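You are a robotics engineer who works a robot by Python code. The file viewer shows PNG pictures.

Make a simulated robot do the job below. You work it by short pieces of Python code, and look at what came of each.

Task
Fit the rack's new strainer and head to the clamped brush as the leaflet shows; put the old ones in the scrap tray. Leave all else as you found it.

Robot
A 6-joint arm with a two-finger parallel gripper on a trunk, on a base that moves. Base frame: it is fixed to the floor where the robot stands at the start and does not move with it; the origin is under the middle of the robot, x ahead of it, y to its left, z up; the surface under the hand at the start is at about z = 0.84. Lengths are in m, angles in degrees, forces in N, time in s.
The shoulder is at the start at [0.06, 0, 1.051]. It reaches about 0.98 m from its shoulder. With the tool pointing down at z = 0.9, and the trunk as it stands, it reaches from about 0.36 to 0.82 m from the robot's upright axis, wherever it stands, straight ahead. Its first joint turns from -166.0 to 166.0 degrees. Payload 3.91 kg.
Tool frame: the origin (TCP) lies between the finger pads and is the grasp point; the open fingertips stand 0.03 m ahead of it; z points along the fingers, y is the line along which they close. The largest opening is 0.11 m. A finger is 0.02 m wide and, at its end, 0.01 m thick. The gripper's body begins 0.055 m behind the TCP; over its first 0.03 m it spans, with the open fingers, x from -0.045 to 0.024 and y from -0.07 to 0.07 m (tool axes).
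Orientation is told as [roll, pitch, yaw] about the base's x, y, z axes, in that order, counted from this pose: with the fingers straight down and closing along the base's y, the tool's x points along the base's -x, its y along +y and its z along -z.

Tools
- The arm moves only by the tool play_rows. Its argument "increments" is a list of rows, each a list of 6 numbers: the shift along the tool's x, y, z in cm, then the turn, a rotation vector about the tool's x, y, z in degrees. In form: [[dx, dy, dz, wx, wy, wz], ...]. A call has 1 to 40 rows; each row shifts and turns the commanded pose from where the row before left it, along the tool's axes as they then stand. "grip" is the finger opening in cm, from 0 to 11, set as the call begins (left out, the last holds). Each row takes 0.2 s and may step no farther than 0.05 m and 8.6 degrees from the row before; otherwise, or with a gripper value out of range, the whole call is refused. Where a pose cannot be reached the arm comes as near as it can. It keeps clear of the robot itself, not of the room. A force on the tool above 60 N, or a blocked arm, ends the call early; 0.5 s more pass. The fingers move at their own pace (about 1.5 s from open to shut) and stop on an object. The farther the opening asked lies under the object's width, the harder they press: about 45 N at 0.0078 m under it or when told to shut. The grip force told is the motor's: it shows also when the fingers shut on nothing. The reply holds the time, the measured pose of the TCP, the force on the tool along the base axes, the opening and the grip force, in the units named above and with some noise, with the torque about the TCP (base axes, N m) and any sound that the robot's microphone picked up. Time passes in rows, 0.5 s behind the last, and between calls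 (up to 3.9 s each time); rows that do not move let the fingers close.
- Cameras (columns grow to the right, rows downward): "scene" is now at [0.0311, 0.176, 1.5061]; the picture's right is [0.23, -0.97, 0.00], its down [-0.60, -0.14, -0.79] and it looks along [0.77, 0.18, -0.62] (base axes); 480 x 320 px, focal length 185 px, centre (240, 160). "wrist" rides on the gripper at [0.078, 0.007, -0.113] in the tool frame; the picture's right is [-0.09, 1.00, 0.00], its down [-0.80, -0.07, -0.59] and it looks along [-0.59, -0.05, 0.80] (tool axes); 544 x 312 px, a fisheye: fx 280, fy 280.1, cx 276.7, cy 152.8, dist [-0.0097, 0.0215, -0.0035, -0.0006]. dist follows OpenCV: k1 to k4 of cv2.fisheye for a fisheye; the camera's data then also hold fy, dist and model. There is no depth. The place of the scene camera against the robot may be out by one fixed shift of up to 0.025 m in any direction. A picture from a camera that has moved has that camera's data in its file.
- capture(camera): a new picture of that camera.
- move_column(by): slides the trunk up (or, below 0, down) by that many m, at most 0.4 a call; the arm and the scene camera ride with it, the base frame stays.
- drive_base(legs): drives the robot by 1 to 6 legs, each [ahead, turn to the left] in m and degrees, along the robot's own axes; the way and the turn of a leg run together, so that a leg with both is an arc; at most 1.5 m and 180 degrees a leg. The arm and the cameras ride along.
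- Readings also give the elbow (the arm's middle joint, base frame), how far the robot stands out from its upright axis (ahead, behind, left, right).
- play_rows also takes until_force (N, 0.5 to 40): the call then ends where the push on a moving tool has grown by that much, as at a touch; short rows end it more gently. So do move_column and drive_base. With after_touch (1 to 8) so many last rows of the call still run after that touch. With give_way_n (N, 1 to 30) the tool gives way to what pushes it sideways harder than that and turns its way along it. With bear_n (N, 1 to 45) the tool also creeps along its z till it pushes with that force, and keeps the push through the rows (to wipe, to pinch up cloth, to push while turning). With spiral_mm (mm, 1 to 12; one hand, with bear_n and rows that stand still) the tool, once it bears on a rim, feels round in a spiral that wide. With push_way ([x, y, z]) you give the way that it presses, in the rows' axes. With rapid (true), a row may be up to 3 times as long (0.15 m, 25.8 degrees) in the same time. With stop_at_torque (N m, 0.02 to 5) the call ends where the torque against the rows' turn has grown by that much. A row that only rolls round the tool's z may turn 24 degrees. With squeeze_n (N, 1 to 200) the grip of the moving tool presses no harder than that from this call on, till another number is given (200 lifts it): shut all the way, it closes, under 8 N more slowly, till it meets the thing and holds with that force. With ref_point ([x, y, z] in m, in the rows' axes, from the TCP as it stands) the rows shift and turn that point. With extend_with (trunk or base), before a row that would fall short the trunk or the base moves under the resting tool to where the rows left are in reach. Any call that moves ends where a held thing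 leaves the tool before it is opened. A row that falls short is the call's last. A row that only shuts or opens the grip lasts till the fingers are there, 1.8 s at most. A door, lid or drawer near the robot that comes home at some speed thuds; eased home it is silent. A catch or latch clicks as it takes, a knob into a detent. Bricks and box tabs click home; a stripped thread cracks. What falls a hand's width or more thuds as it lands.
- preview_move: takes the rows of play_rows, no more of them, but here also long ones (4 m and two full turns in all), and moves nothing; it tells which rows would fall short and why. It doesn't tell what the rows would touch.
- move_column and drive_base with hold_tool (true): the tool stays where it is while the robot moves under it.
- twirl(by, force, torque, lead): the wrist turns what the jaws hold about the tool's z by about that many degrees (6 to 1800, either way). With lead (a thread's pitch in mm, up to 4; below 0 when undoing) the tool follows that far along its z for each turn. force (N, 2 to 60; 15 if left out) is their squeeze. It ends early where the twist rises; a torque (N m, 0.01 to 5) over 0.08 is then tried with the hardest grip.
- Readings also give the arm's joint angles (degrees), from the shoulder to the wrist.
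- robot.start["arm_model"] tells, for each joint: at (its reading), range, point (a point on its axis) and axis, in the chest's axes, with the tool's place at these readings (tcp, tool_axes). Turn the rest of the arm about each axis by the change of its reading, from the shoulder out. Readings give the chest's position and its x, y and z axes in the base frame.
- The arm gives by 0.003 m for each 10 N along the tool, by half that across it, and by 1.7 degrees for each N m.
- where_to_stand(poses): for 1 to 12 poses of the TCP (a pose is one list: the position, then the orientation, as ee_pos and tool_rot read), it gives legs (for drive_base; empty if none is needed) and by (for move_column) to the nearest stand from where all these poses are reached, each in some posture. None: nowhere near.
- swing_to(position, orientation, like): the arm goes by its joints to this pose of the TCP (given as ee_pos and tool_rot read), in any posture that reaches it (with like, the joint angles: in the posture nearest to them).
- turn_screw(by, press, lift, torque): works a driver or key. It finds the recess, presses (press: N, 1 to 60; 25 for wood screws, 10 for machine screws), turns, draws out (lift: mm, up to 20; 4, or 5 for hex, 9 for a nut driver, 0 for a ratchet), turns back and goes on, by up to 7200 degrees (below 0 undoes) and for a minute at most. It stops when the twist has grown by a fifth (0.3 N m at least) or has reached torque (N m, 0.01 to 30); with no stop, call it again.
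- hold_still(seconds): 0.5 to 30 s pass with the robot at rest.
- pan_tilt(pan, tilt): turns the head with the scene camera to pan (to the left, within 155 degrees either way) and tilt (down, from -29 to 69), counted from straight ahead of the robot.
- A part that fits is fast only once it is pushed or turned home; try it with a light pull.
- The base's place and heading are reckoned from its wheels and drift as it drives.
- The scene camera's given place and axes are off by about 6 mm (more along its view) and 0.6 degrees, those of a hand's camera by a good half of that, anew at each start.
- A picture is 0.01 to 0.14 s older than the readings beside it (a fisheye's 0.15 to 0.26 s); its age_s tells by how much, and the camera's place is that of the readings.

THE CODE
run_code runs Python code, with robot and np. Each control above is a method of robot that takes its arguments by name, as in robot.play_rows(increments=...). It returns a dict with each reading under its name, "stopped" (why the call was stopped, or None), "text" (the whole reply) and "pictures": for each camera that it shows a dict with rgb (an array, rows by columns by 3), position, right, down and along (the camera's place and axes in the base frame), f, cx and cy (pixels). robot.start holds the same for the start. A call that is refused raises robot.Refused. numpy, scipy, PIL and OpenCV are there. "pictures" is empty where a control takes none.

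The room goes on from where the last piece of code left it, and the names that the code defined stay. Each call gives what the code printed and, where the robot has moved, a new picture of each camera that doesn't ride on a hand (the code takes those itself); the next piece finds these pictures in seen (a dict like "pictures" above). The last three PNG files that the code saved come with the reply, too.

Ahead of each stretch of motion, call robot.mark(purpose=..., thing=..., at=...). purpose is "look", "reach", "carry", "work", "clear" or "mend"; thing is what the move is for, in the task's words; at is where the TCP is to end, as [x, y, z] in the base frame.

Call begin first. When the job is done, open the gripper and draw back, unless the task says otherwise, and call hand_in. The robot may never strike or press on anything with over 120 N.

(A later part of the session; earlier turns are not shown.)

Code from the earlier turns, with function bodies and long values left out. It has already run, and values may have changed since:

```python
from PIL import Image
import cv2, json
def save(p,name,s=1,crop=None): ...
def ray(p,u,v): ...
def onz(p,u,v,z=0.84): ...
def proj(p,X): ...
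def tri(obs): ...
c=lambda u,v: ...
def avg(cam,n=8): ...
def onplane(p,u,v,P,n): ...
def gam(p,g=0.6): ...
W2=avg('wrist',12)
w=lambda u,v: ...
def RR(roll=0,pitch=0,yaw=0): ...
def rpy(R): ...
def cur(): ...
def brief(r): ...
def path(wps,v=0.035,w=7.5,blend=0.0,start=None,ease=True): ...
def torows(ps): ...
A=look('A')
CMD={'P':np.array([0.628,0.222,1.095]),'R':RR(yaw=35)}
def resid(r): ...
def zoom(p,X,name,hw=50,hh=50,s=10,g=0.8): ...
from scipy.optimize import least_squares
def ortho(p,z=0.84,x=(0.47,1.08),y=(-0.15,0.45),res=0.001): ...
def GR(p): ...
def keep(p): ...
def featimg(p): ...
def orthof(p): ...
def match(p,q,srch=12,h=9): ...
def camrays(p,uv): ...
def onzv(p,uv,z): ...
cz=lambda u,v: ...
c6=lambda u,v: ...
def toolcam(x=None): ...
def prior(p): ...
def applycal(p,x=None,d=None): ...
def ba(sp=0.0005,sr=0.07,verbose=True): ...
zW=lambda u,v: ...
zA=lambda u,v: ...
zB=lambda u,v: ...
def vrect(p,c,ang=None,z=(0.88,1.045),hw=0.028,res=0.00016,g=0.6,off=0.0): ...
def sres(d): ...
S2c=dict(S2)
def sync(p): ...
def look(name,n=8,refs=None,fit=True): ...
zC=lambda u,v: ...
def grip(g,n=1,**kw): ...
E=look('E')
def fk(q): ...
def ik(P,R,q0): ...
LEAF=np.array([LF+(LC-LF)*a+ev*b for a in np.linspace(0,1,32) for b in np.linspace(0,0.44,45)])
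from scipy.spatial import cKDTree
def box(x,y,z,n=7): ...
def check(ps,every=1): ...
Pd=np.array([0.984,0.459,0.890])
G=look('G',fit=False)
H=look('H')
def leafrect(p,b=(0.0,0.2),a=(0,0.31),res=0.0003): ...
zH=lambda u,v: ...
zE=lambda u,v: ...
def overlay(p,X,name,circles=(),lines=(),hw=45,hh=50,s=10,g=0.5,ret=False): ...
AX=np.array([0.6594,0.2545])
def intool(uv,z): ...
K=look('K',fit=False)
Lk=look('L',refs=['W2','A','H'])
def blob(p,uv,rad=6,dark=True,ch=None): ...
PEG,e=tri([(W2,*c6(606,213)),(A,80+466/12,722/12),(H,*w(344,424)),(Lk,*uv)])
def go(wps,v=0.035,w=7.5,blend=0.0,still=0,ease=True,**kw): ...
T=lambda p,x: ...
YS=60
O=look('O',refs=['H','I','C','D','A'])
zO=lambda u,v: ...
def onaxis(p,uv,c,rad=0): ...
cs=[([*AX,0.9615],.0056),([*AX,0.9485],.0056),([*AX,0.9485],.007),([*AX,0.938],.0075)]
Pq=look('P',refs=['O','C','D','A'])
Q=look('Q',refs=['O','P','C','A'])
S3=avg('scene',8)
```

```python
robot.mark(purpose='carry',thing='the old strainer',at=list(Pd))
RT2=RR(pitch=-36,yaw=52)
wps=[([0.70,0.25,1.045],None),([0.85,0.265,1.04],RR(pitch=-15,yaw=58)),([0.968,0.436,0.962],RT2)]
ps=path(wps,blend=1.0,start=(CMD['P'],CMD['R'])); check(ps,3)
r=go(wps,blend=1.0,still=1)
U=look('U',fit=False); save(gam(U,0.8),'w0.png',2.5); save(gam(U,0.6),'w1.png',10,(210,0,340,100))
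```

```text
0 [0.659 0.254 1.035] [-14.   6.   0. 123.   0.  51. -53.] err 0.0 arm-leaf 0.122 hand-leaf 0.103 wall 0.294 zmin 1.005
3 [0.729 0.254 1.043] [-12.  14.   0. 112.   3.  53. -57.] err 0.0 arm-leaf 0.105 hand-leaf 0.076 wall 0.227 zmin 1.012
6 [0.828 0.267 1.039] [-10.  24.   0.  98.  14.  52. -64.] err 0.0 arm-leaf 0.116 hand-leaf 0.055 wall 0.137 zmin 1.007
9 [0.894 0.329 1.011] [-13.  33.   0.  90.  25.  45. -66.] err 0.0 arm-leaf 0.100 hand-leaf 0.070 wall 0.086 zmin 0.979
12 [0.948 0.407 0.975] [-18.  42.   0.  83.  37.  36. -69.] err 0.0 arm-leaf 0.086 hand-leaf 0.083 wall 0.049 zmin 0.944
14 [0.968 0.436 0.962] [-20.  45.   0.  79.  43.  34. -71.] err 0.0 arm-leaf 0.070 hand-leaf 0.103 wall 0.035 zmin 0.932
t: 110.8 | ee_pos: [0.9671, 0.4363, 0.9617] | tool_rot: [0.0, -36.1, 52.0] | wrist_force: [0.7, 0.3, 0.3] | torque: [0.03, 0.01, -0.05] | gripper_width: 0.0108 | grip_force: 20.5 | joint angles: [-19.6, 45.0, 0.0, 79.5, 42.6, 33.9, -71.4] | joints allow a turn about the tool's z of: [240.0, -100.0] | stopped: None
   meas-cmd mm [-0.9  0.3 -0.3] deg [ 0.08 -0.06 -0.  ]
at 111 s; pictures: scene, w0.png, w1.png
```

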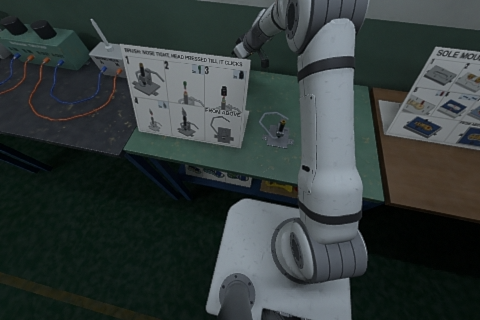

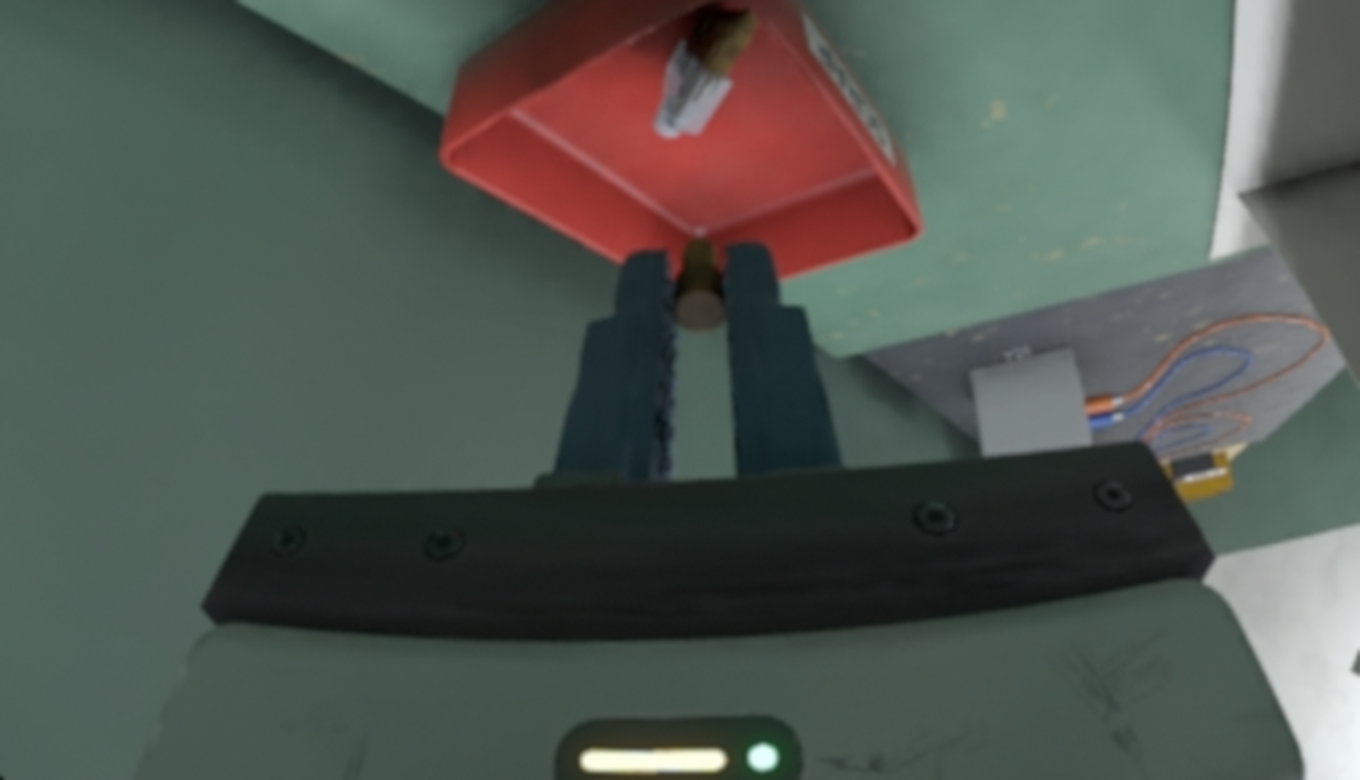

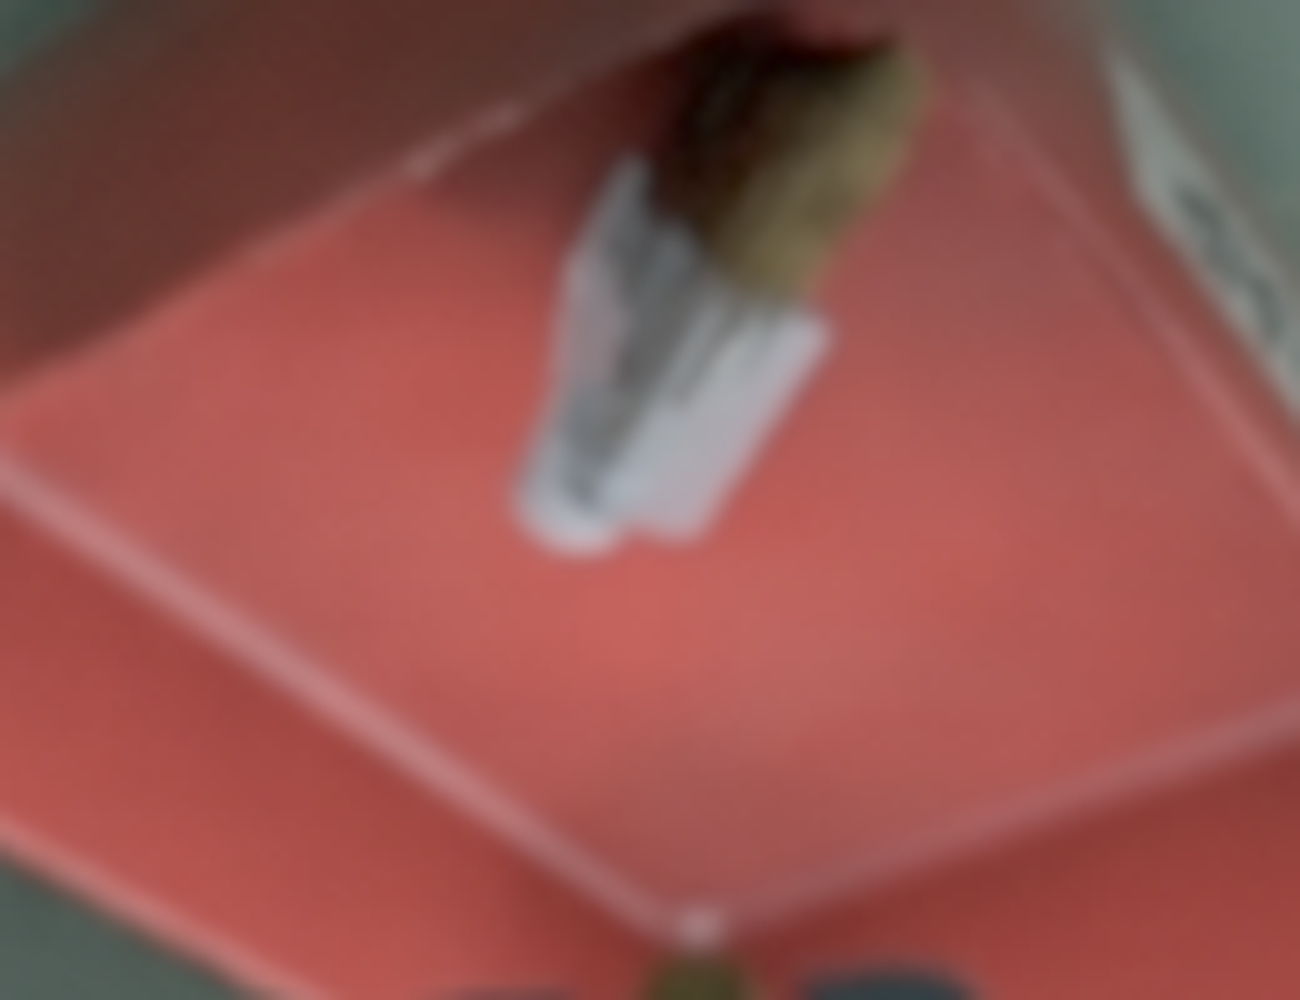

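```python
zG=lambda u,v:(230+u/14,v/14); zU=lambda u,v:(210+u/10,v/10)
# align G to U by the tray's own points
tp=[((440,159),(415,153),.875),((923,235),(938,211),.875),((700,232),(699,201),.842)]
Xs=[onz(U,*w(*a),z) for a,b,z in tp]; print(Xs)
def gres(d):
    applycal(G,d=d); return np.r_[(proj(G,Xs)-[w(*b) for a,b,z in tp]).ravel(),d[:3]/.005,d[3:]/.002]
d=least_squares(gres,np.zeros(6),x_scale=1e-3).x; print(d,gres(d)[:6])
for a,b in [((910,360),(832,325)),((695,668),(695,540)),((598,58),(635,155))]: print(tri([(G,*zG(*a)),(U,*zU(*b))]))
for P_,R_ in [([0.975,0.478,0.897],RR(pitch=-44,yaw=60)),([0.985,0.485,0.899],RR(pitch=-45,yaw=60)),([0.98,0.485,0.897],RR(pitch=-46,yaw=65))]:
    print(np.array(P_)+0.03*R_[:,2]); check([(np.array(P_),R_)])
```

```text
[array([1.055 , 0.4189, 0.875 ]), array([0.9713, 0.5815, 0.875 ]), array([1.0708, 0.5611, 0.842 ])]
[ 0.0026  0.0035 -0.0043  0.0006  0.0003 -0.0005] [ 0.3207 -0.8266 -0.4382  0.9381 -0.1271  0.0488]
(array([0.9738, 0.465 , 0.8702]), [np.float64(4.264553746142124e-05), np.float64(4.264553746137364e-05)])
(array([0.9958, 0.4747, 0.8726]), [np.float64(1.9983337415625247e-05), np.float64(1.9983337415834474e-05)])
(array([0.9903, 0.464 , 0.8414]), [np.float64(4.451960202539096e-05), np.float64(4.4519602025126824e-05)])
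[0.9854 0.496  0.8754]
0 [0.975 0.478 0.897] [-21.  54.  -0.  77.  65.  34. -98.] err 0.0 arm-leaf 0.032 hand-leaf 0.139 wall 0.033 zmin 0.868
[0.9956 0.5034 0.8778]
0 [0.985 0.485 0.899] [-21.  55.  -0.  75.  65.  34. -98.] err 0.0 arm-leaf 0.031 hand-leaf 0.146 wall 0.025 zmin 0.871
[0.9891 0.5046 0.8762]
0 [0.98  0.485 0.897] [ -20.   56.   -0.   74.   66.   39. -102.] err 0.0 arm-leaf 0.036 hand-leaf 0.144 wall 0.027 zmin 0.869
at 111 s; pictures: none, as the robot has not moved
```

```python
Pd2=np.array([0.983,0.485,0.892]); RT3=RR(pitch=-46,yaw=64); check([(Pd2,RT3)])
r=go([(Pd2+[0,0,0.014],RT3)],v=0.02,w=5)
r=go([(Pd2,None)],v=0.004,until_force=3,ease=False)
robot.mark(purpose='clear',thing='the old strainer',at=[0.96,0.425,0.97])
r=grip(2.0,n=2)
r=go([(Pd2+[-0.005,-0.01,0.03],None),([0.96,0.425,0.972],RR(pitch=-34,yaw=56))],v=0.025,w=5,blend=0.4)
V=look('V',fit=False); save(gam(V,0.8),'w0.png',2.5)
# rack parts
zA2=lambda u,v:(55+u/12,90+v/12); zO2=lambda u,v:(u/12,v/12)
print('rack c1',tri([(A,*zA2(166,220)),(O,*zO2(66,78)),(W2,*c6(473,606))]),'c2',tri([(O,*zO2(980,968)),(W2,*c6(985,472))]))
for z in (0.884,0.888,0.892): print('knob top',onz(A,*zA2(252,558),z))
print('tip',tri([(A,*zA2(335,800)),(O,*zO2(-25,855))]),'short',tri([(A,*zA2(597,740)),(O,*zO2(262,905))]))
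```

```text
0 [0.983 0.485 0.892] [ -20.   56.    0.   73.   66.   38. -102.] err 0.0 arm-leaf 0.034 hand-leaf 0.149 wall 0.025 zmin 0.864
t: 112.4 | ee_pos: [0.9823, 0.484, 0.906] | tool_rot: [-0.2, -46.2, 64.2] | wrist_force: [-1.1, -0.7, 0.6] | torque: [-0.02, 0.01, 0.0] | gripper_width: 0.0108 | grip_force: 20.8 | joint angles: [-20.2, 55.1, 0.0, 73.4, 65.0, 38.2, -100.3] | joints allow a turn about the tool's z of: [270.0, -70.0] | stopped: None
   meas-cmd mm [-0.7 -1.   0. ] deg [ 0.12 -0.21  0.06]
t: 113.7 | ee_pos: [0.9835, 0.4859, 0.8918] | tool_rot: [-0.3, -46.2, 64.2] | wrist_force: [-0.6, 0.2, 0.4] | torque: [-0.02, 0.02, 0.01] | gripper_width: 0.0108 | grip_force: 21.7 | joint angles: [-20.2, 56.4, 0.0, 73.2, 66.3, 37.7, -101.9] | joints allow a turn about the tool's z of: [270.0, -70.0] | stopped: None
   meas-cmd mm [ 0.5  0.9 -0.2] deg [ 0.09 -0.27 -0.02]
t: 114.4 | ee_pos: [0.9837, 0.4859, 0.8915] | tool_rot: [-0.2, -46.2, 64.2] | wrist_force: [-0.5, -0.4, -0.5] | mean force: [-0.04, -0.28, 0.07] | torque: [-0.03, 0.01, 0.06] | gripper_width: 0.0198 | grip_force: 0.1 | joint angles: [-20.2, 56.4, 0.0, 73.1, 66.3, 37.7, -101.8] | joints allow a turn about the tool's z of: [270.0, -70.0] | stopped: None
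   meas-cmd mm [ 0.7  0.9 -0.5] deg [ 0.12 -0.21  0.06]
t: 116.1 | ee_pos: [0.9589, 0.4241, 0.9713] | tool_rot: [-0.1, -34.0, 56.3] | wrist_force: [-0.2, -0.4, 0.3] | torque: [0.01, 0.04, -0.01] | gripper_width: 0.0198 | grip_force: 0.1 | joint angles: [-18.5, 44.1, 0.0, 79.0, 39.5, 38.5, -72.8] | joints allow a turn about the tool's z of: [240.0, -100.0] | stopped: None
   meas-cmd mm [-1.1 -0.9 -0.7] deg [-0.05 -0.07  0.24]
rack c1 (array([ 0.8773, -0.0387,  0.8604]), [np.float64(0.00040134810420383604), np.float64(0.00022439281435134237), np.float64(0.0002147990532060983)]) c2 (array([0.8582, 0.1219, 0.8614]), [np.float64(0.00037801060530369066), np.float64(0.0003780106053036719)])
knob top [ 0.9053 -0.0049  0.884 ]
knob top [ 0.901  -0.0026  0.888 ]
knob top [ 0.8967 -0.0002  0.892 ]
tip (array([0.9321, 0.0171, 0.8932]), [np.float64(0.0003700724713831547), np.float64(0.0003700724713831249)]) short (array([0.8837, 0.0632, 0.9058]), [np.float64(8.718269235330458e-05), np.float64(8.71826923533196e-05)])
at 116 s; pictures: scene, w0.png
```

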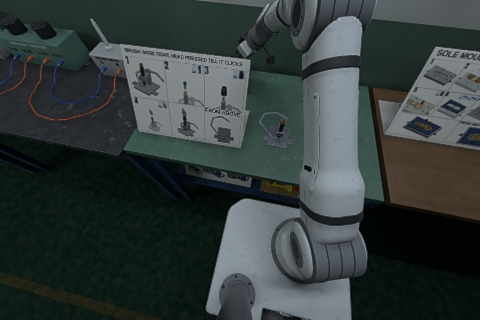

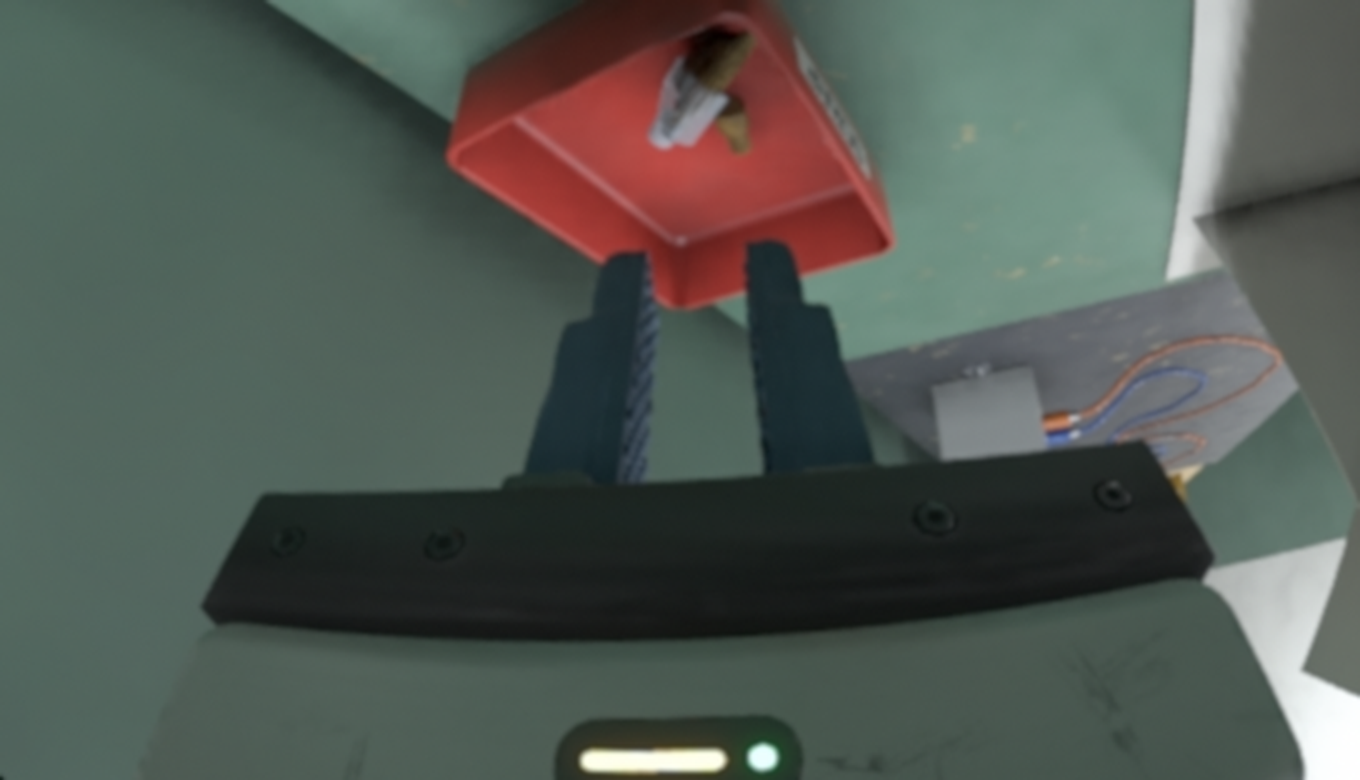

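```python
f2=onz(Lk,*w(181,246),.84); b2=onz(Lk,*w(300,488),.84); e2=np.cross(b2-f2,[0,0,1]); e2/=np.linalg.norm(e2); LC2=onplane(S2c,1306/3,141/3,f2,e2); print(f2,b2,LC2)
LEAF=np.vstack([LEAF,np.array([f2+(LC2-f2)*a+e2*b for a in np.linspace(0,1,32) for b in np.linspace(0,0.3,20)])]); KT=cKDTree(LEAF)
ST=np.array([0.903,-0.004])
wps=[([0.885,0.28,1.03],RR(pitch=-15,yaw=58)),([0.895,0.01,0.995],RR(yaw=YS)),([0.899,-0.011,0.955],RR(yaw=YS))]
ps=path(wps,blend=0.8,start=(CMD['P'],CMD['R'])); check(ps+[(np.r_[ST,0.907],RR(yaw=YS))],2)
```

```text
[ 0.7155 -0.1746  0.84  ] [ 0.8549 -0.1945  0.84  ] [ 0.8612 -0.1954  1.1119]
0 [0.96  0.425 0.972] [-19.  44.   0.  79.  39.  38. -72.] err 0.0 arm-leaf 0.083 hand-leaf 0.096 wall 0.038 zmin 0.942
2 [0.944 0.393 0.985] [-17.  41.   0.  81.  33.  41. -69.] err 0.0 arm-leaf 0.102 hand-leaf 0.082 wall 0.048 zmin 0.954
4 [0.914 0.335 1.008] [-14.  36.   0.  85.  24.  48. -65.] err 0.0 arm-leaf 0.113 hand-leaf 0.084 wall 0.066 zmin 0.976
6 [0.89  0.275 1.025] [-10.  33.   0.  86.  15.  54. -64.] err 0.0 arm-leaf 0.137 hand-leaf 0.096 wall 0.078 zmin 0.994
8 [0.888 0.208 1.021] [ -4.  34.   0.  85.  12.  57. -67.] err 0.0 arm-leaf 0.185 hand-leaf 0.136 wall 0.069 zmin 0.989
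10 [0.89  0.14  1.012] [  1.  36.  -0.  81.   8.  60. -71.] err 0.0 arm-leaf 0.241 hand-leaf 0.191 wall 0.055 zmin 0.981
12 [0.893 0.071 1.003] [  6.  39.  -0.  77.   4.  63. -75.] err 0.0 arm-leaf 0.215 hand-leaf 0.153 wall 0.041 zmin 0.972
14 [0.896 0.011 0.983] [ 10.  44.  -0.  72.   0.  64. -77.] err 0.0 arm-leaf 0.161 hand-leaf 0.098 wall 0.028 zmin 0.953
16 [ 0.899 -0.011  0.955] [ 12.  47.   0.  70.   0.  63. -79.] err 0.0 arm-leaf 0.140 hand-leaf 0.077 wall 0.023 zmin 0.925
17 [ 0.903 -0.004  0.907] [ 11.  50.   0.  72.   0.  58. -78.] err 0.0 arm-leaf 0.148 hand-leaf 0.086 wall 0.020 zmin 0.877
at 116 s; pictures: none, as the robot has not moved
```

```python
robot.mark(purpose='reach',thing='the new strainer',at=[*ST,0.907])
r=go(wps,blend=0.8,still=2,grip=2.4)
X1=look('X1',refs=['O','A','C','Q','L']); save(X1,'w0.png',2.5); zoom(X1,[*ST,0.886],'w1.png',40,45,11,0.9)
```

```text
t: 119.8 | ee_pos: [0.899, -0.0108, 0.9537] | tool_rot: [-0.1, 0.0, 59.8] | wrist_force: [0.1, -0.4, 0.8] | mean force: [-0.19, -0.15, -0.1] | torque: [0.01, 0.01, 0.01] | gripper_width: 0.0236 | grip_force: 0.2 | joint angles: [11.6, 47.0, 0.0, 70.4, 0.0, 62.6, -78.9] | joints allow a turn about the tool's z of: [250.0, -90.0] | stopped: None
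   meas-cmd mm [-0.   0.2 -1.3] deg [-0.05 -0.09 -0.2 ]
{'Q': 3, 'C': 0, 'L': 2, 'A': 5, 'O': 5}
t mm [-3.21 -1.21  3.95] +- [0.26 0.15 0.81] rot [0.479 0.039 0.177] +- [0.03  0.038 0.067] zt 0.8395 0.0009 fing [0.0093 0.0008 0.0297] rms mm 0.19
X1 [ 0.8983 -0.0109  0.9545] | tcp [ 0.7  0.1 -0.8] [ 0.02  0.01 -0.09] cam [ 1.2  0.  -0.1] [ 0.04 -0.09 -0.1 ] cmd [ 0.7 -0.1  0.5] [0.07 0.1  0.11]
w1.png origin 240 52 scale 11
at 120 s; pictures: scene, w0.png, w1.png
```

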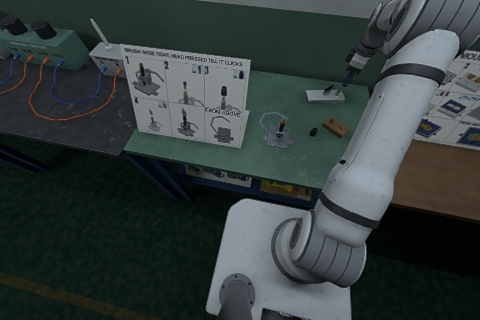

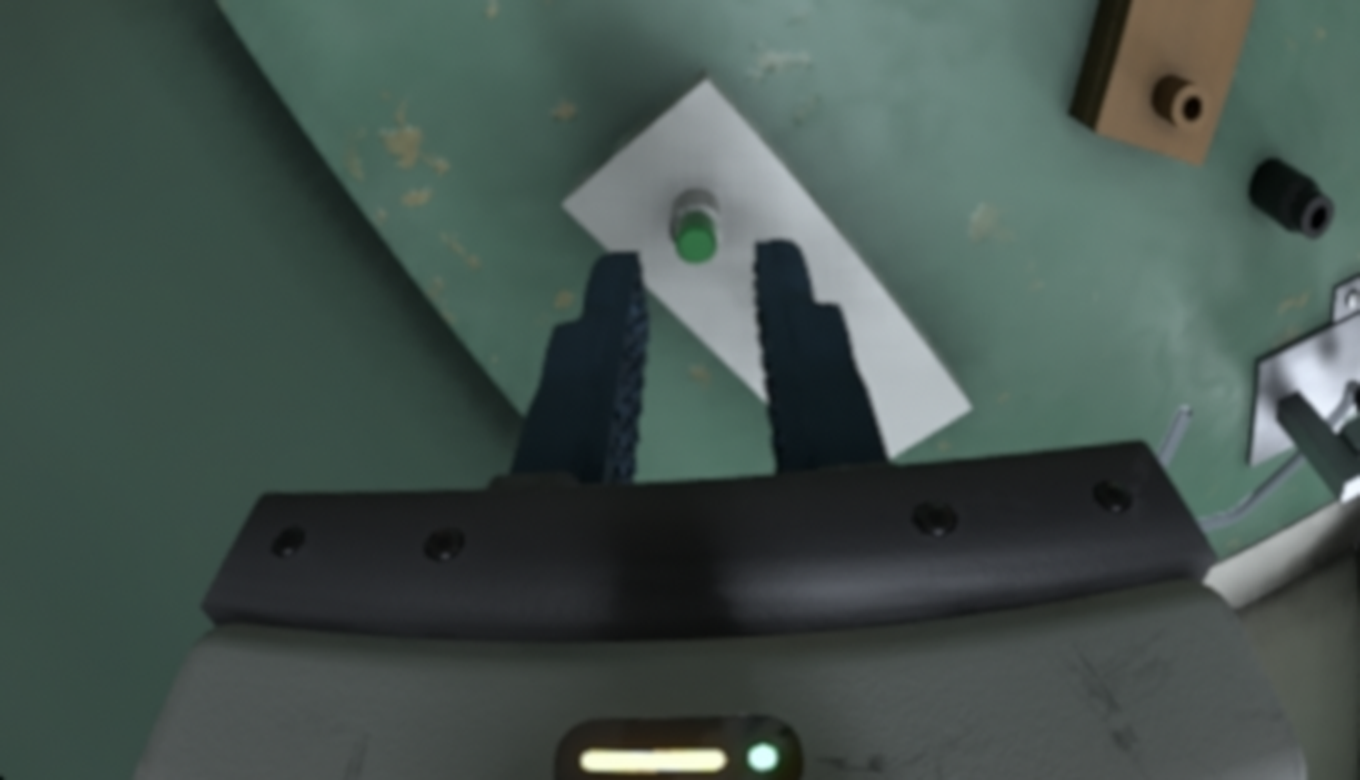

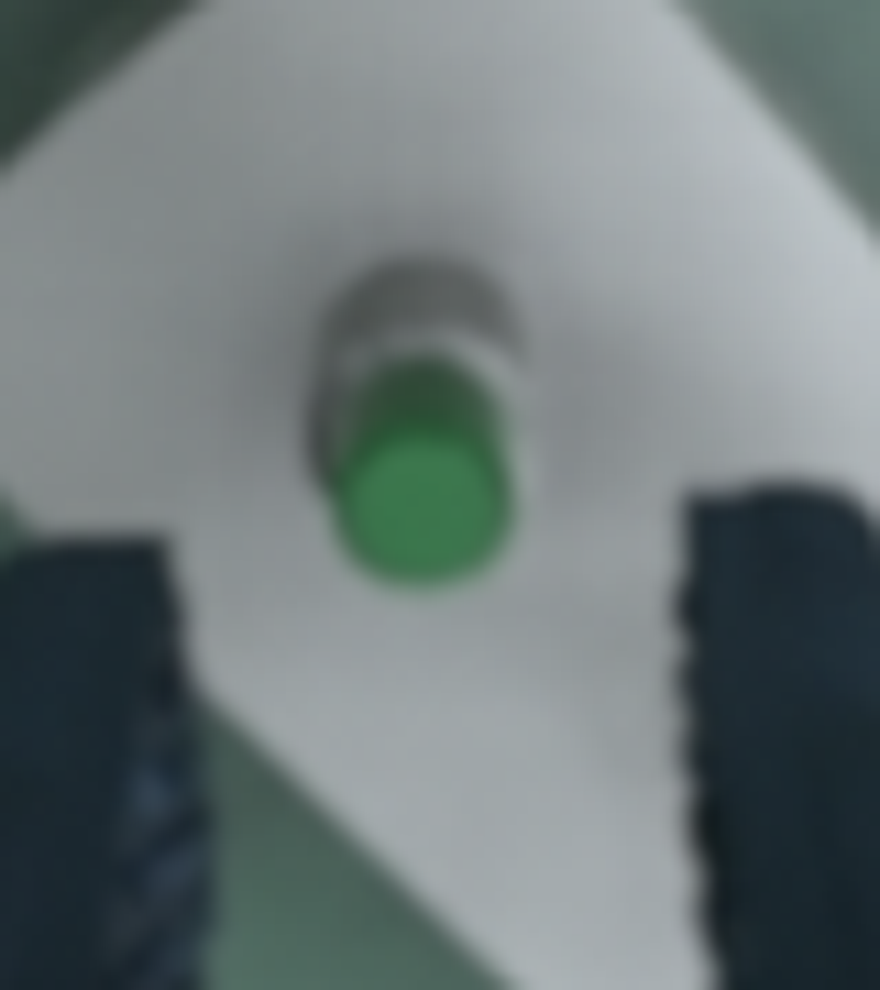

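```python
zX=lambda u,v:(240+u/11,52+v/11)
print('knob',tri([(X1,*zX(422,508)),(A,*zA2(252,558))]))
print('c1',tri([(A,*zA2(166,220)),(O,*zO2(66,78)),(W2,*c6(473,606)),(X1,*w(707,78))]),'c2',tri([(O,*zO2(980,968)),(W2,*c6(985,472)),(X1,*w(973,407))]))
print('peg',onz(X1,*w(1191,107),.874),PEG)
for z in (0.884,0.886,0.888): print(onz(X1,*zX(422,508),z))
for z in (0.915,0.92,0.925): print('tip',onz(A,*zA2(335,800),z))
ST=onz(X1,*zX(422,508),0.886)[:2]
cs=[([*ST,0.886],.0057),([*ST,0.8745],.0057),([*ST,0.8745],.0077),([*ST,0.860],.0077)]
Image.fromarray(np.hstack([overlay(p,[*ST,0.875],'',cs,hw=25,hh=25,ret=True,s=11,g=0.9) for p in (X1,A,O)])).save('w1.png')
tipn=onz(A,*zA2(335,800),0.92); print('tip in tool at grasp',RR(yaw=YS).T@(tipn-np.r_[ST,0.907]))
```

```text
knob (array([ 0.9044, -0.004 ,  0.8849]), [np.float64(1.2517736246773687e-05), np.float64(1.251773624678598e-05)])
c1 (array([ 0.8769, -0.0378,  0.8613]), [np.float64(0.0005224225797203552), np.float64(0.00032786852836749005), np.float64(0.00018913238806235233), np.float64(0.0005070706185172966)]) c2 (array([0.8601, 0.122 , 0.8595]), [np.float64(0.00027377830546167155), np.float64(0.0006122505812373483), np.float64(0.00042233865310826606)])
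peg [0.7467 0.0428 0.874 ] [0.7463 0.0427 0.874 ]
[ 0.9047 -0.0037  0.884 ]
[ 0.9042 -0.0044  0.886 ]
[ 0.9036 -0.0052  0.888 ]
tip [0.9068 0.0293 0.915 ]
tip [0.9008 0.0319 0.92  ]
tip [0.8949 0.0346 0.925 ]
 origin 253 66 scale 11
 origin 53 108 scale 11
 origin 0 15 scale 11
tip in tool at grasp [-0.0298  0.0211 -0.013 ]
at 120 s; pictures: w1.png
```

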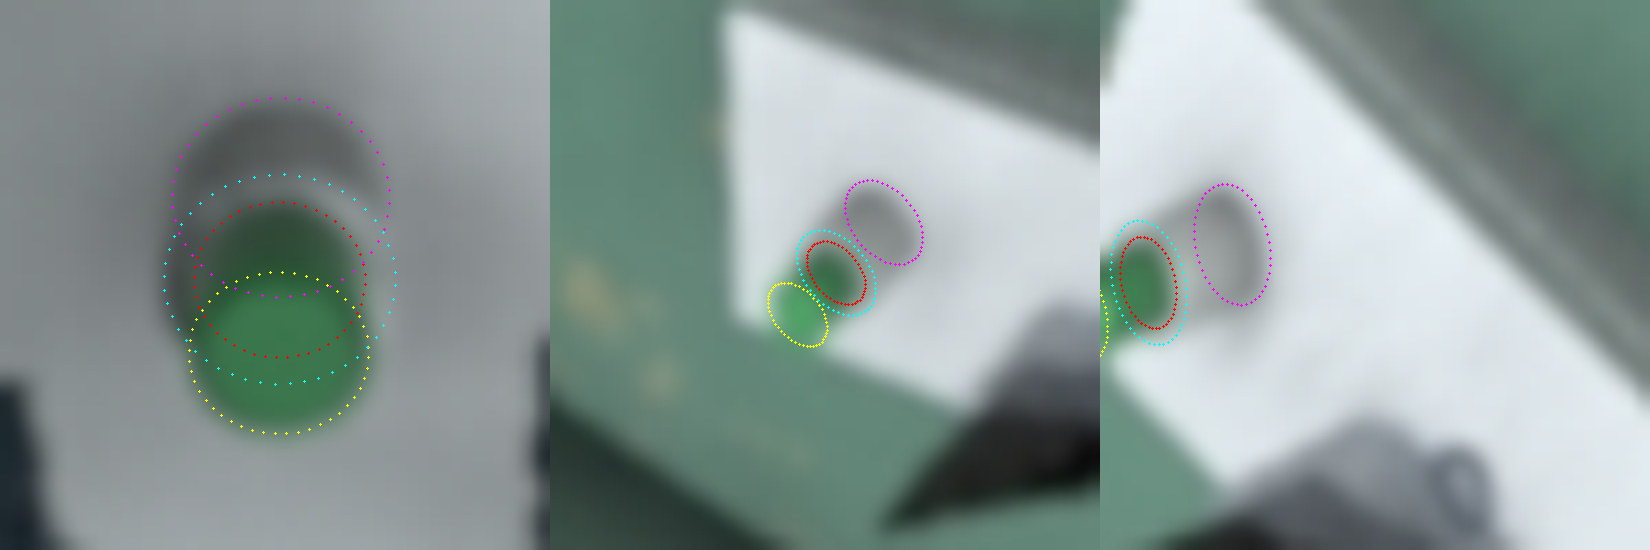

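```python
ST=np.array([0.9043,-0.0042]); tg=ST+[0.0004,0]
r=go([([*tg,0.93],None),([*tg,0.9068],None)],v=0.014,blend=0.3,still=1)
X2=look('X2',refs=['X1','O','A']); print('knob in tool',X2['tR'].T@(np.r_[ST,0.8855]-X2['tP']))
overlay(X2,T(X2,[0,0,0.03]),'w1.png',[(T(X2,[0,0,0.021]),.0057),([*ST,0.8855],.0057),([*ST,0.874],.0077)],s=10,g=0.7)
```

```text
t: 121.7 | ee_pos: [0.9053, -0.0051, 0.9054] | tool_rot: [0.0, 0.0, 59.8] | wrist_force: [2.1, -0.9, 0.9] | torque: [0.01, -0.01, 0.01] | gripper_width: 0.0236 | grip_force: 0.1 | joint angles: [10.9, 50.7, 0.0, 71.2, 0.0, 58.0, -78.2] | joints allow a turn about the tool's z of: [250.0, -90.0] | stopped: None
   meas-cmd mm [ 0.6 -0.9 -1.4] deg [ 0.   0.  -0.2]
{'X1': 8, 'O': 2, 'A': 2}
t mm [-3.28 -1.18  4.01] +- [0.25 0.15 0.81] rot [0.491 0.046 0.17 ] +- [0.029 0.038 0.06 ] zt 0.8394 0.0009 fing [0.0093 0.0008 0.0297] rms mm 0.19
X2 [ 0.9045 -0.0047  0.9058] | tcp [ 0.8 -0.4 -0.4] [ 0.05  0.1  -0.  ] cam [-0.3 -0.2  1.4] [ 0.02 -0.07 -0.13] cmd [0.2 0.5 1. ] [0.05 0.1  0.2 ]
knob in tool [-0.0003  0.0005  0.0203]
w1.png origin 234 63 scale 10
at 122 s; pictures: scene, w1.png
```

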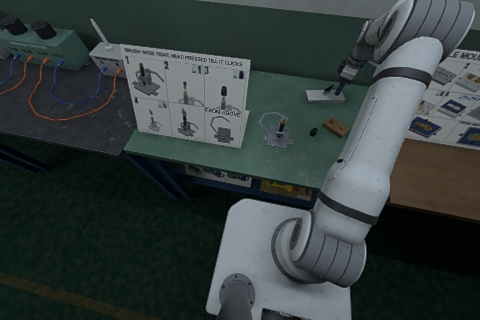

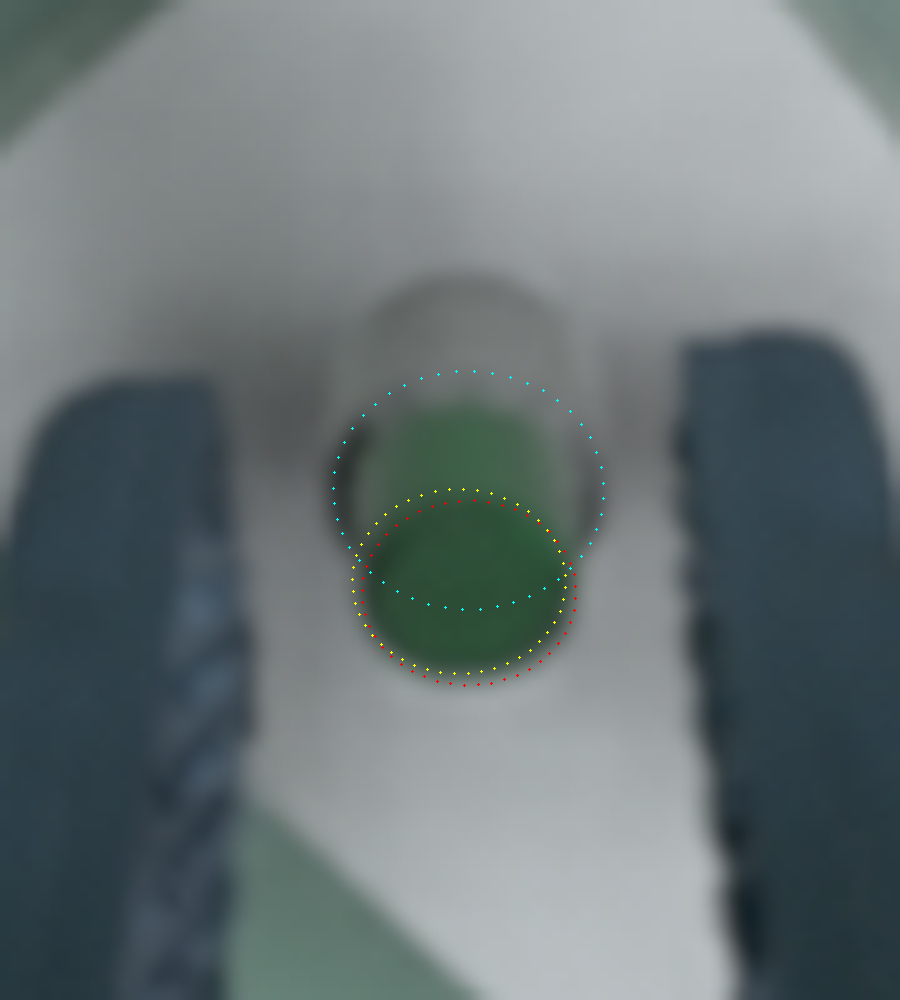

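```python
r=grip(0,n=3,squeeze_n=15)
robot.mark(purpose='carry',thing='the new strainer',at=[*AX,0.984])
r=go([([*tg,0.93],None)],v=0.005,until_force=8,ease=False)
if not r['stopped'] and 0.009<r['gripper_width']<0.0125:
    wps=[([*tg,0.975],None),([0.86,0.02,1.02],None),([0.675,0.235,1.04],None),([*AX,1.028],None)]
    r=go(wps,blend=0.6,still=2)
Y1=look('Y1',refs=['Q','O','P','A'])
save(Y1,'w0.png',2)
overlay(Y1,T(Y1,[0,0,0.05]),'w1.png',[(T(Y1,[0,0,0.0207]),.0057),([*AX,0.952],.0038),([*AX,0.952],.0077),(T(Y1,[0,0,0.047]),.0035)],s=10,g=0.6)
S3=avg('scene',4); save(gam(S3,0.7),'s1.png',10,(245,70,365,155))
```

```text
t: 123.6 | ee_pos: [0.9045, -0.006, 0.9052] | tool_rot: [0.0, 0.0, 59.8] | wrist_force: [-1.0, -0.1, 1.1] | mean force: [-0.21, 0.16, 0.31] | torque: [0.0, 0.0, -0.01] | gripper_width: 0.0109 | grip_force: 15.4 | joint angles: [10.9, 50.9, 0.0, 70.9, 0.0, 58.2, -78.2] | joints allow a turn about the tool's z of: [250.0, -90.0] | stopped: None
   meas-cmd mm [-0.2 -1.8 -1.6] deg [ 0.   0.  -0.2]
t: 125.0 | ee_pos: [0.9054, -0.0059, 0.9298] | tool_rot: [0.0, 0.0, 59.8] | wrist_force: [-0.6, -0.8, -0.8] | torque: [-0.01, 0.0, 0.03] | gripper_width: 0.0109 | grip_force: 15.3 | joint angles: [10.9, 49.2, 0.0, 70.1, 0.0, 60.6, -78.2] | joints allow a turn about the tool's z of: [250.0, -90.0] | stopped: None
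   meas-cmd mm [ 0.7 -1.7 -0.2] deg [ 0.   0.  -0.2]
t: 128.4 | ee_pos: [0.6582, 0.2549, 1.0261] | tool_rot: [0.0, 0.1, 59.8] | wrist_force: [0.0, 0.0, 0.0] | mean force: [0.18, 0.37, -0.13] | torque: [0.03, 0.05, 0.02] | gripper_width: 0.0109 | grip_force: 15.3 | joint angles: [-14.7, 6.9, 0.0, 123.8, -0.1, 49.3, -52.6] | joints allow a turn about the tool's z of: [220.0, -120.0] | stopped: None
   meas-cmd mm [-1.2  0.4 -1.9] deg [-0.09  0.05 -0.2 ]
{'P': 38, 'Q': 39, 'O': 38, 'A': 28}
t mm [-3.32 -1.15  4.02] +- [0.25 0.14 0.81] rot [0.5   0.058 0.176] +- [0.029 0.037 0.059] zt 0.8393 0.0009 fing [0.0093 0.0008 0.0297] rms mm 0.19
Y1 [0.6581 0.2547 1.0264] | tcp [ 0.1  0.2 -0.3] [ 0.01  0.08 -0.03] cam [ 0.4 -0.1 -0.6] [ 0.14 -0.05  0.06] cmd [ 1.3 -0.2  1.6] [0.1  0.03 0.17]
w1.png origin 234 48 scale 10
at 128 s; pictures: scene, w0.png, w1.png, s1.png
```

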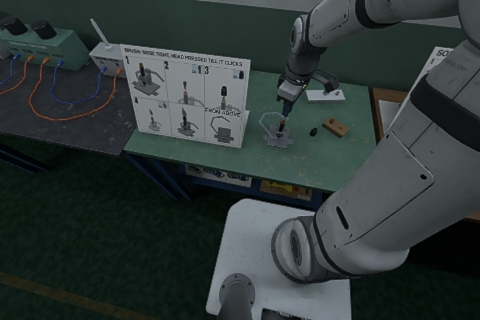

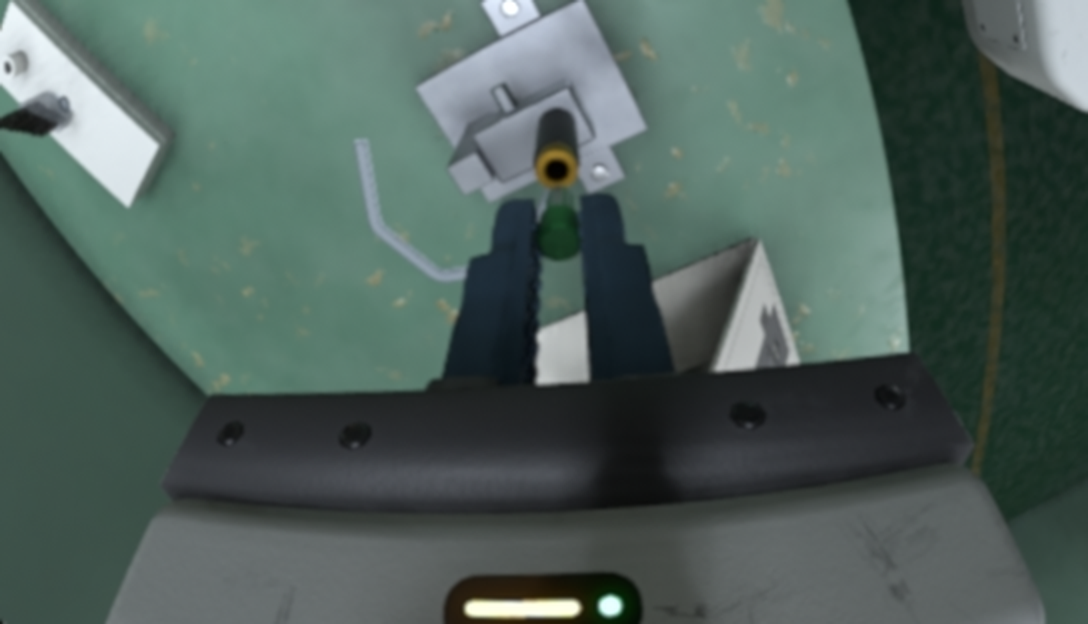

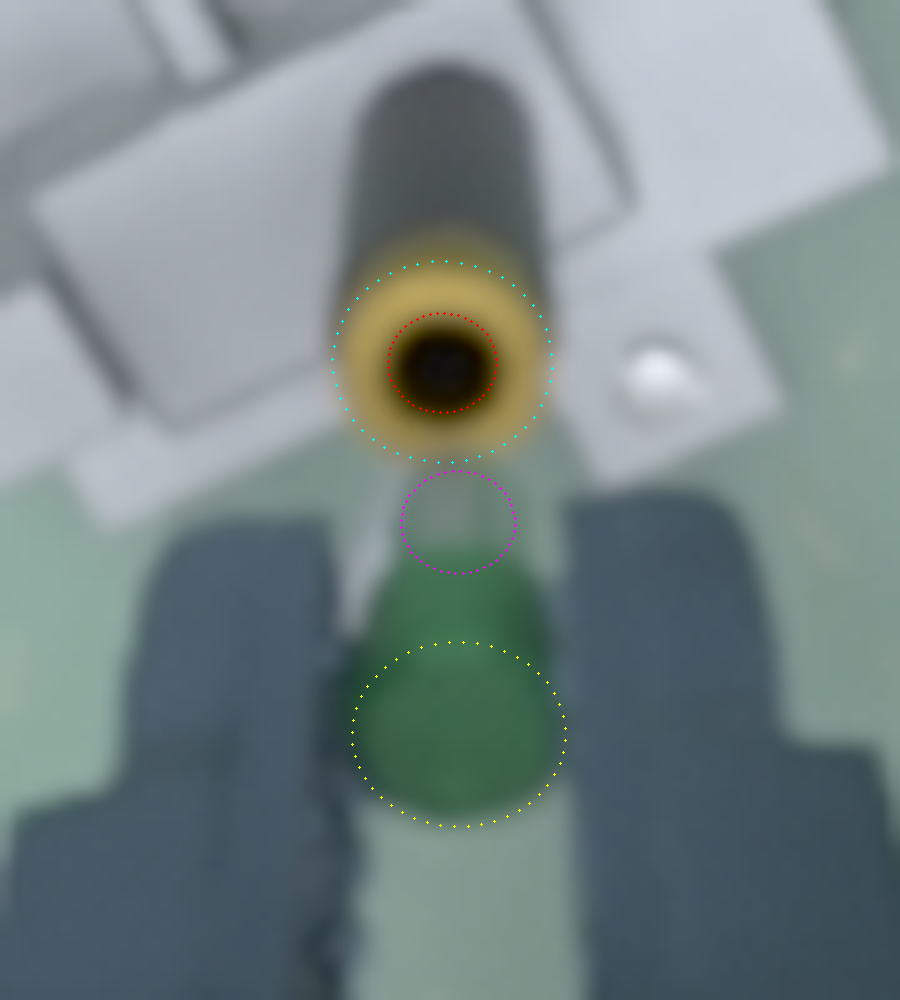

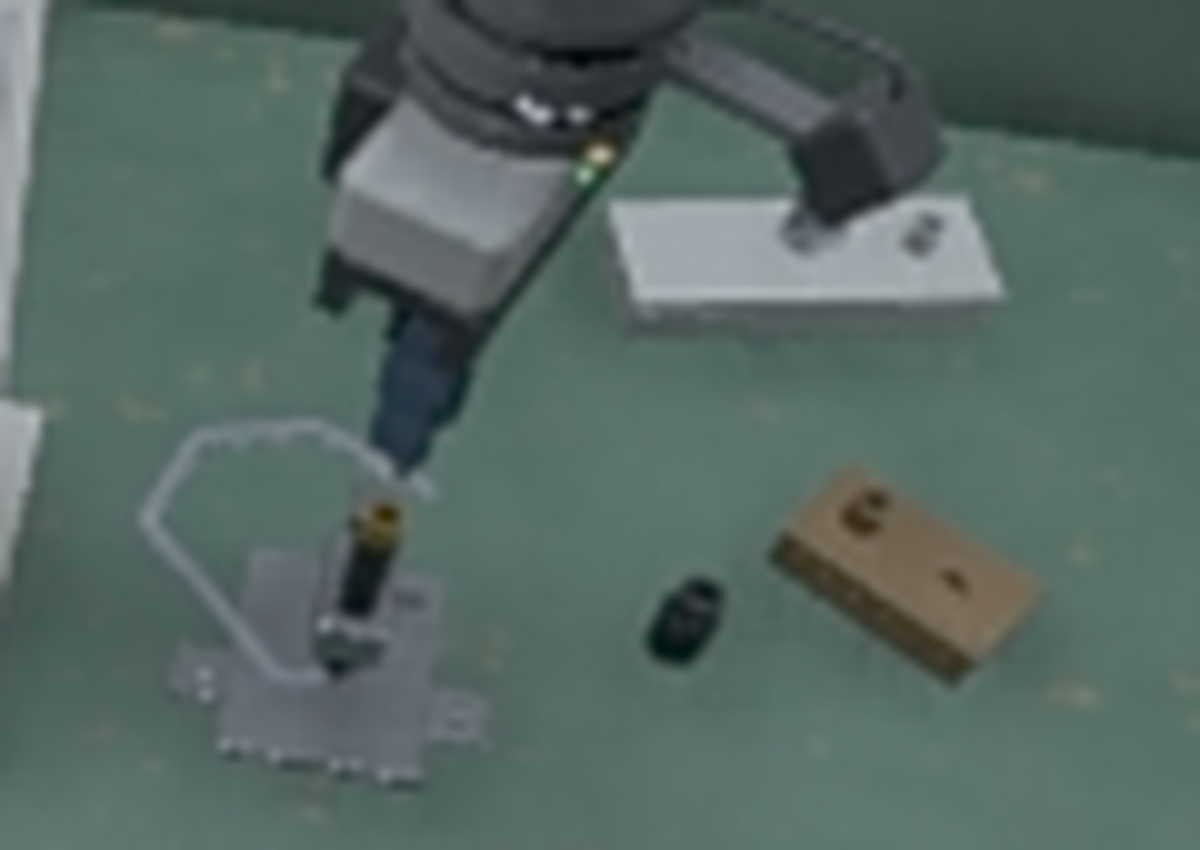

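```python
def crop(p,x0,y0,x1,y1,s,lo=20,hi=170):
    a=np.clip((p['rgbf'][y0:y1,x0:x1]-lo)/(hi-lo),0,1)**0.8*255
    im=np.array(Image.fromarray(a.astype(np.uint8)).resize(((x1-x0)*s,(y1-y0)*s),Image.LANCZOS))
    for y in range(y0,y1):
        if y%5==0: im[(y-y0)*s,::10]=(255,0,0); cv2.putText(im,str(y),(0,(y-y0)*s),0,0.5,(255,255,0),1)
    for x in range(x0,x1):
        if x%5==0: im[::10,(x-x0)*s]=(255,0,0); cv2.putText(im,str(x),((x-x0)*s,12),0,0.5,(255,255,0),1)
    return im
Image.fromarray(np.hstack([crop(p,262,74,297,138,15) for p in (Q,U,Y1)])).save('o.png')
bq=blob(Q,proj(Q,[*AX,.952])[0],7); by=blob(Y1,proj(Y1,[*AX,.952])[0],7)
print(bq,by,onz(Q,*bq,.952),onz(Y1,*by,.952))
BORE=(onz(Q,*bq,.952)+onz(Y1,*by,.952))/2
print('bore in tool P',Pq['tR'].T@(BORE-Pq['tP']),'Y1',Y1['tR'].T@(BORE-Y1['tP']))
print('nose hole',tri([(H,*zH(455,687)),(E,*zE(456,421))]))
```

```text
(np.float64(280.44458470698316), np.float64(81.61444990087234)) (np.float64(278.3619500421969), np.float64(85.30009738101907)) [0.6596 0.255  0.952 ] [0.6598 0.2551 0.952 ]
bore in tool P [-0.0013  0.0007  0.0326] Y1 [-0.0012 -0.0011  0.0744]
nose hole (array([0.6594, 0.2546, 0.9764]), [np.float64(0.00036045640716511444), np.float64(0.00036045640716510506)])
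at 128 s; pictures: o.png
```

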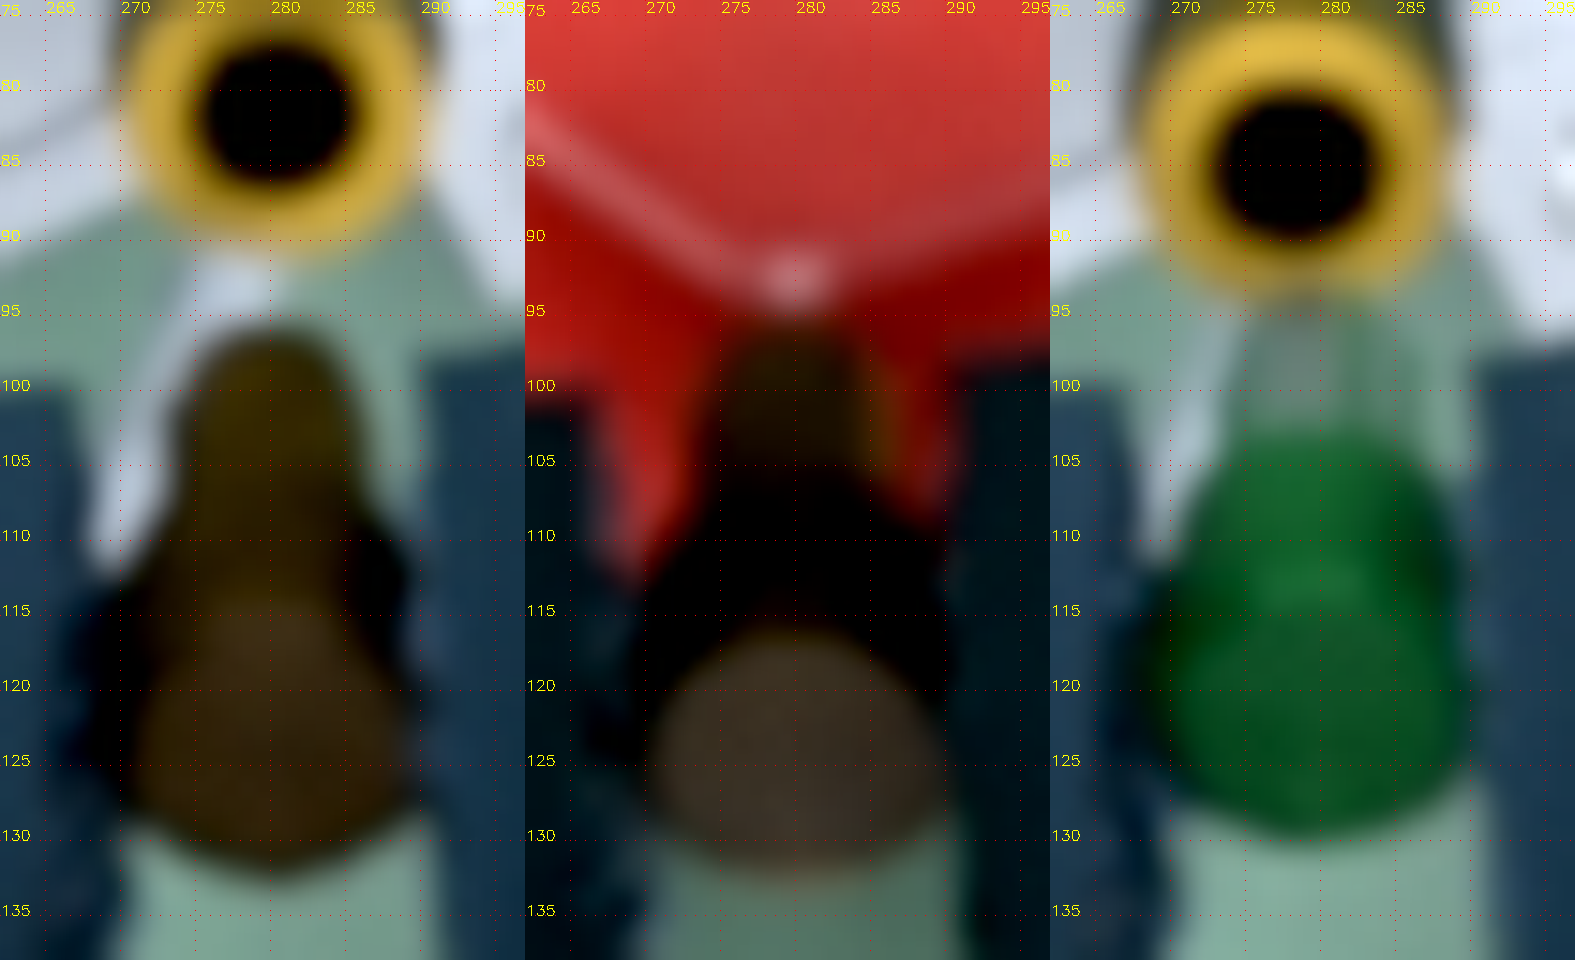

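```python
BORE=np.array([0.6596,0.2549,0.952]); TIP=np.array([0.0008,-0.0001,0.047])
def err(p,tip,target): return (target-T(p,tip))[:2]
e=err(Y1,TIP,BORE); print(e*1e3)
r=go([(CMD['P']+np.r_[e,-0.0235],None)],v=0.009,still=2)
Y2=look('Y2',refs=['Q','O','P','Y1']); e=err(Y2,TIP,BORE); print(e*1e3)
overlay(Y2,T(Y2,[0,0,0.05]),'w1.png',[(T(Y2,[0.0008,0,0.0207]),.0057),(BORE,.0038),(BORE,.0077),(T(Y2,TIP),.0035)],s=10,g=0.6)
```

```text
[1.7662 1.0048]
t: 129.8 | ee_pos: [0.6603, 0.2537, 1.0028] | tool_rot: [0.0, 0.0, 59.8] | wrist_force: [-0.4, 0.1, 0.5] | mean force: [0.28, 0.09, -0.09] | torque: [0.02, 0.0, 0.03] | gripper_width: 0.0109 | grip_force: 15.5 | joint angles: [-14.6, 9.2, 0.0, 125.0, 0.0, 45.8, -52.7] | joints allow a turn about the tool's z of: [220.0, -120.0] | stopped: None
   meas-cmd mm [-0.9 -1.8 -1.7] deg [ 0.   0.  -0.2]
{'P': 38, 'Q': 38, 'O': 37, 'Y1': 39}
t mm [-3.33 -1.16  4.04] +- [0.25 0.14 0.8 ] rot [0.496 0.058 0.174] +- [0.029 0.036 0.059] zt 0.8394 0.0009 fing [0.0093 0.0008 0.0297] rms mm 0.186
Y2 [0.6604 0.2547 1.004 ] | tcp [-0.1 -1.  -1.2] [-0.04 -0.06 -0.04] cam [-0.2  0.8  1.4] [ 0.01 -0.06  0.03] cmd [0.8 0.8 0.5] [-0.04 -0.06  0.16]
[-0.395   0.8736]
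w1.png origin 234 48 scale 10
at 130 s; pictures: scene, w1.png
```

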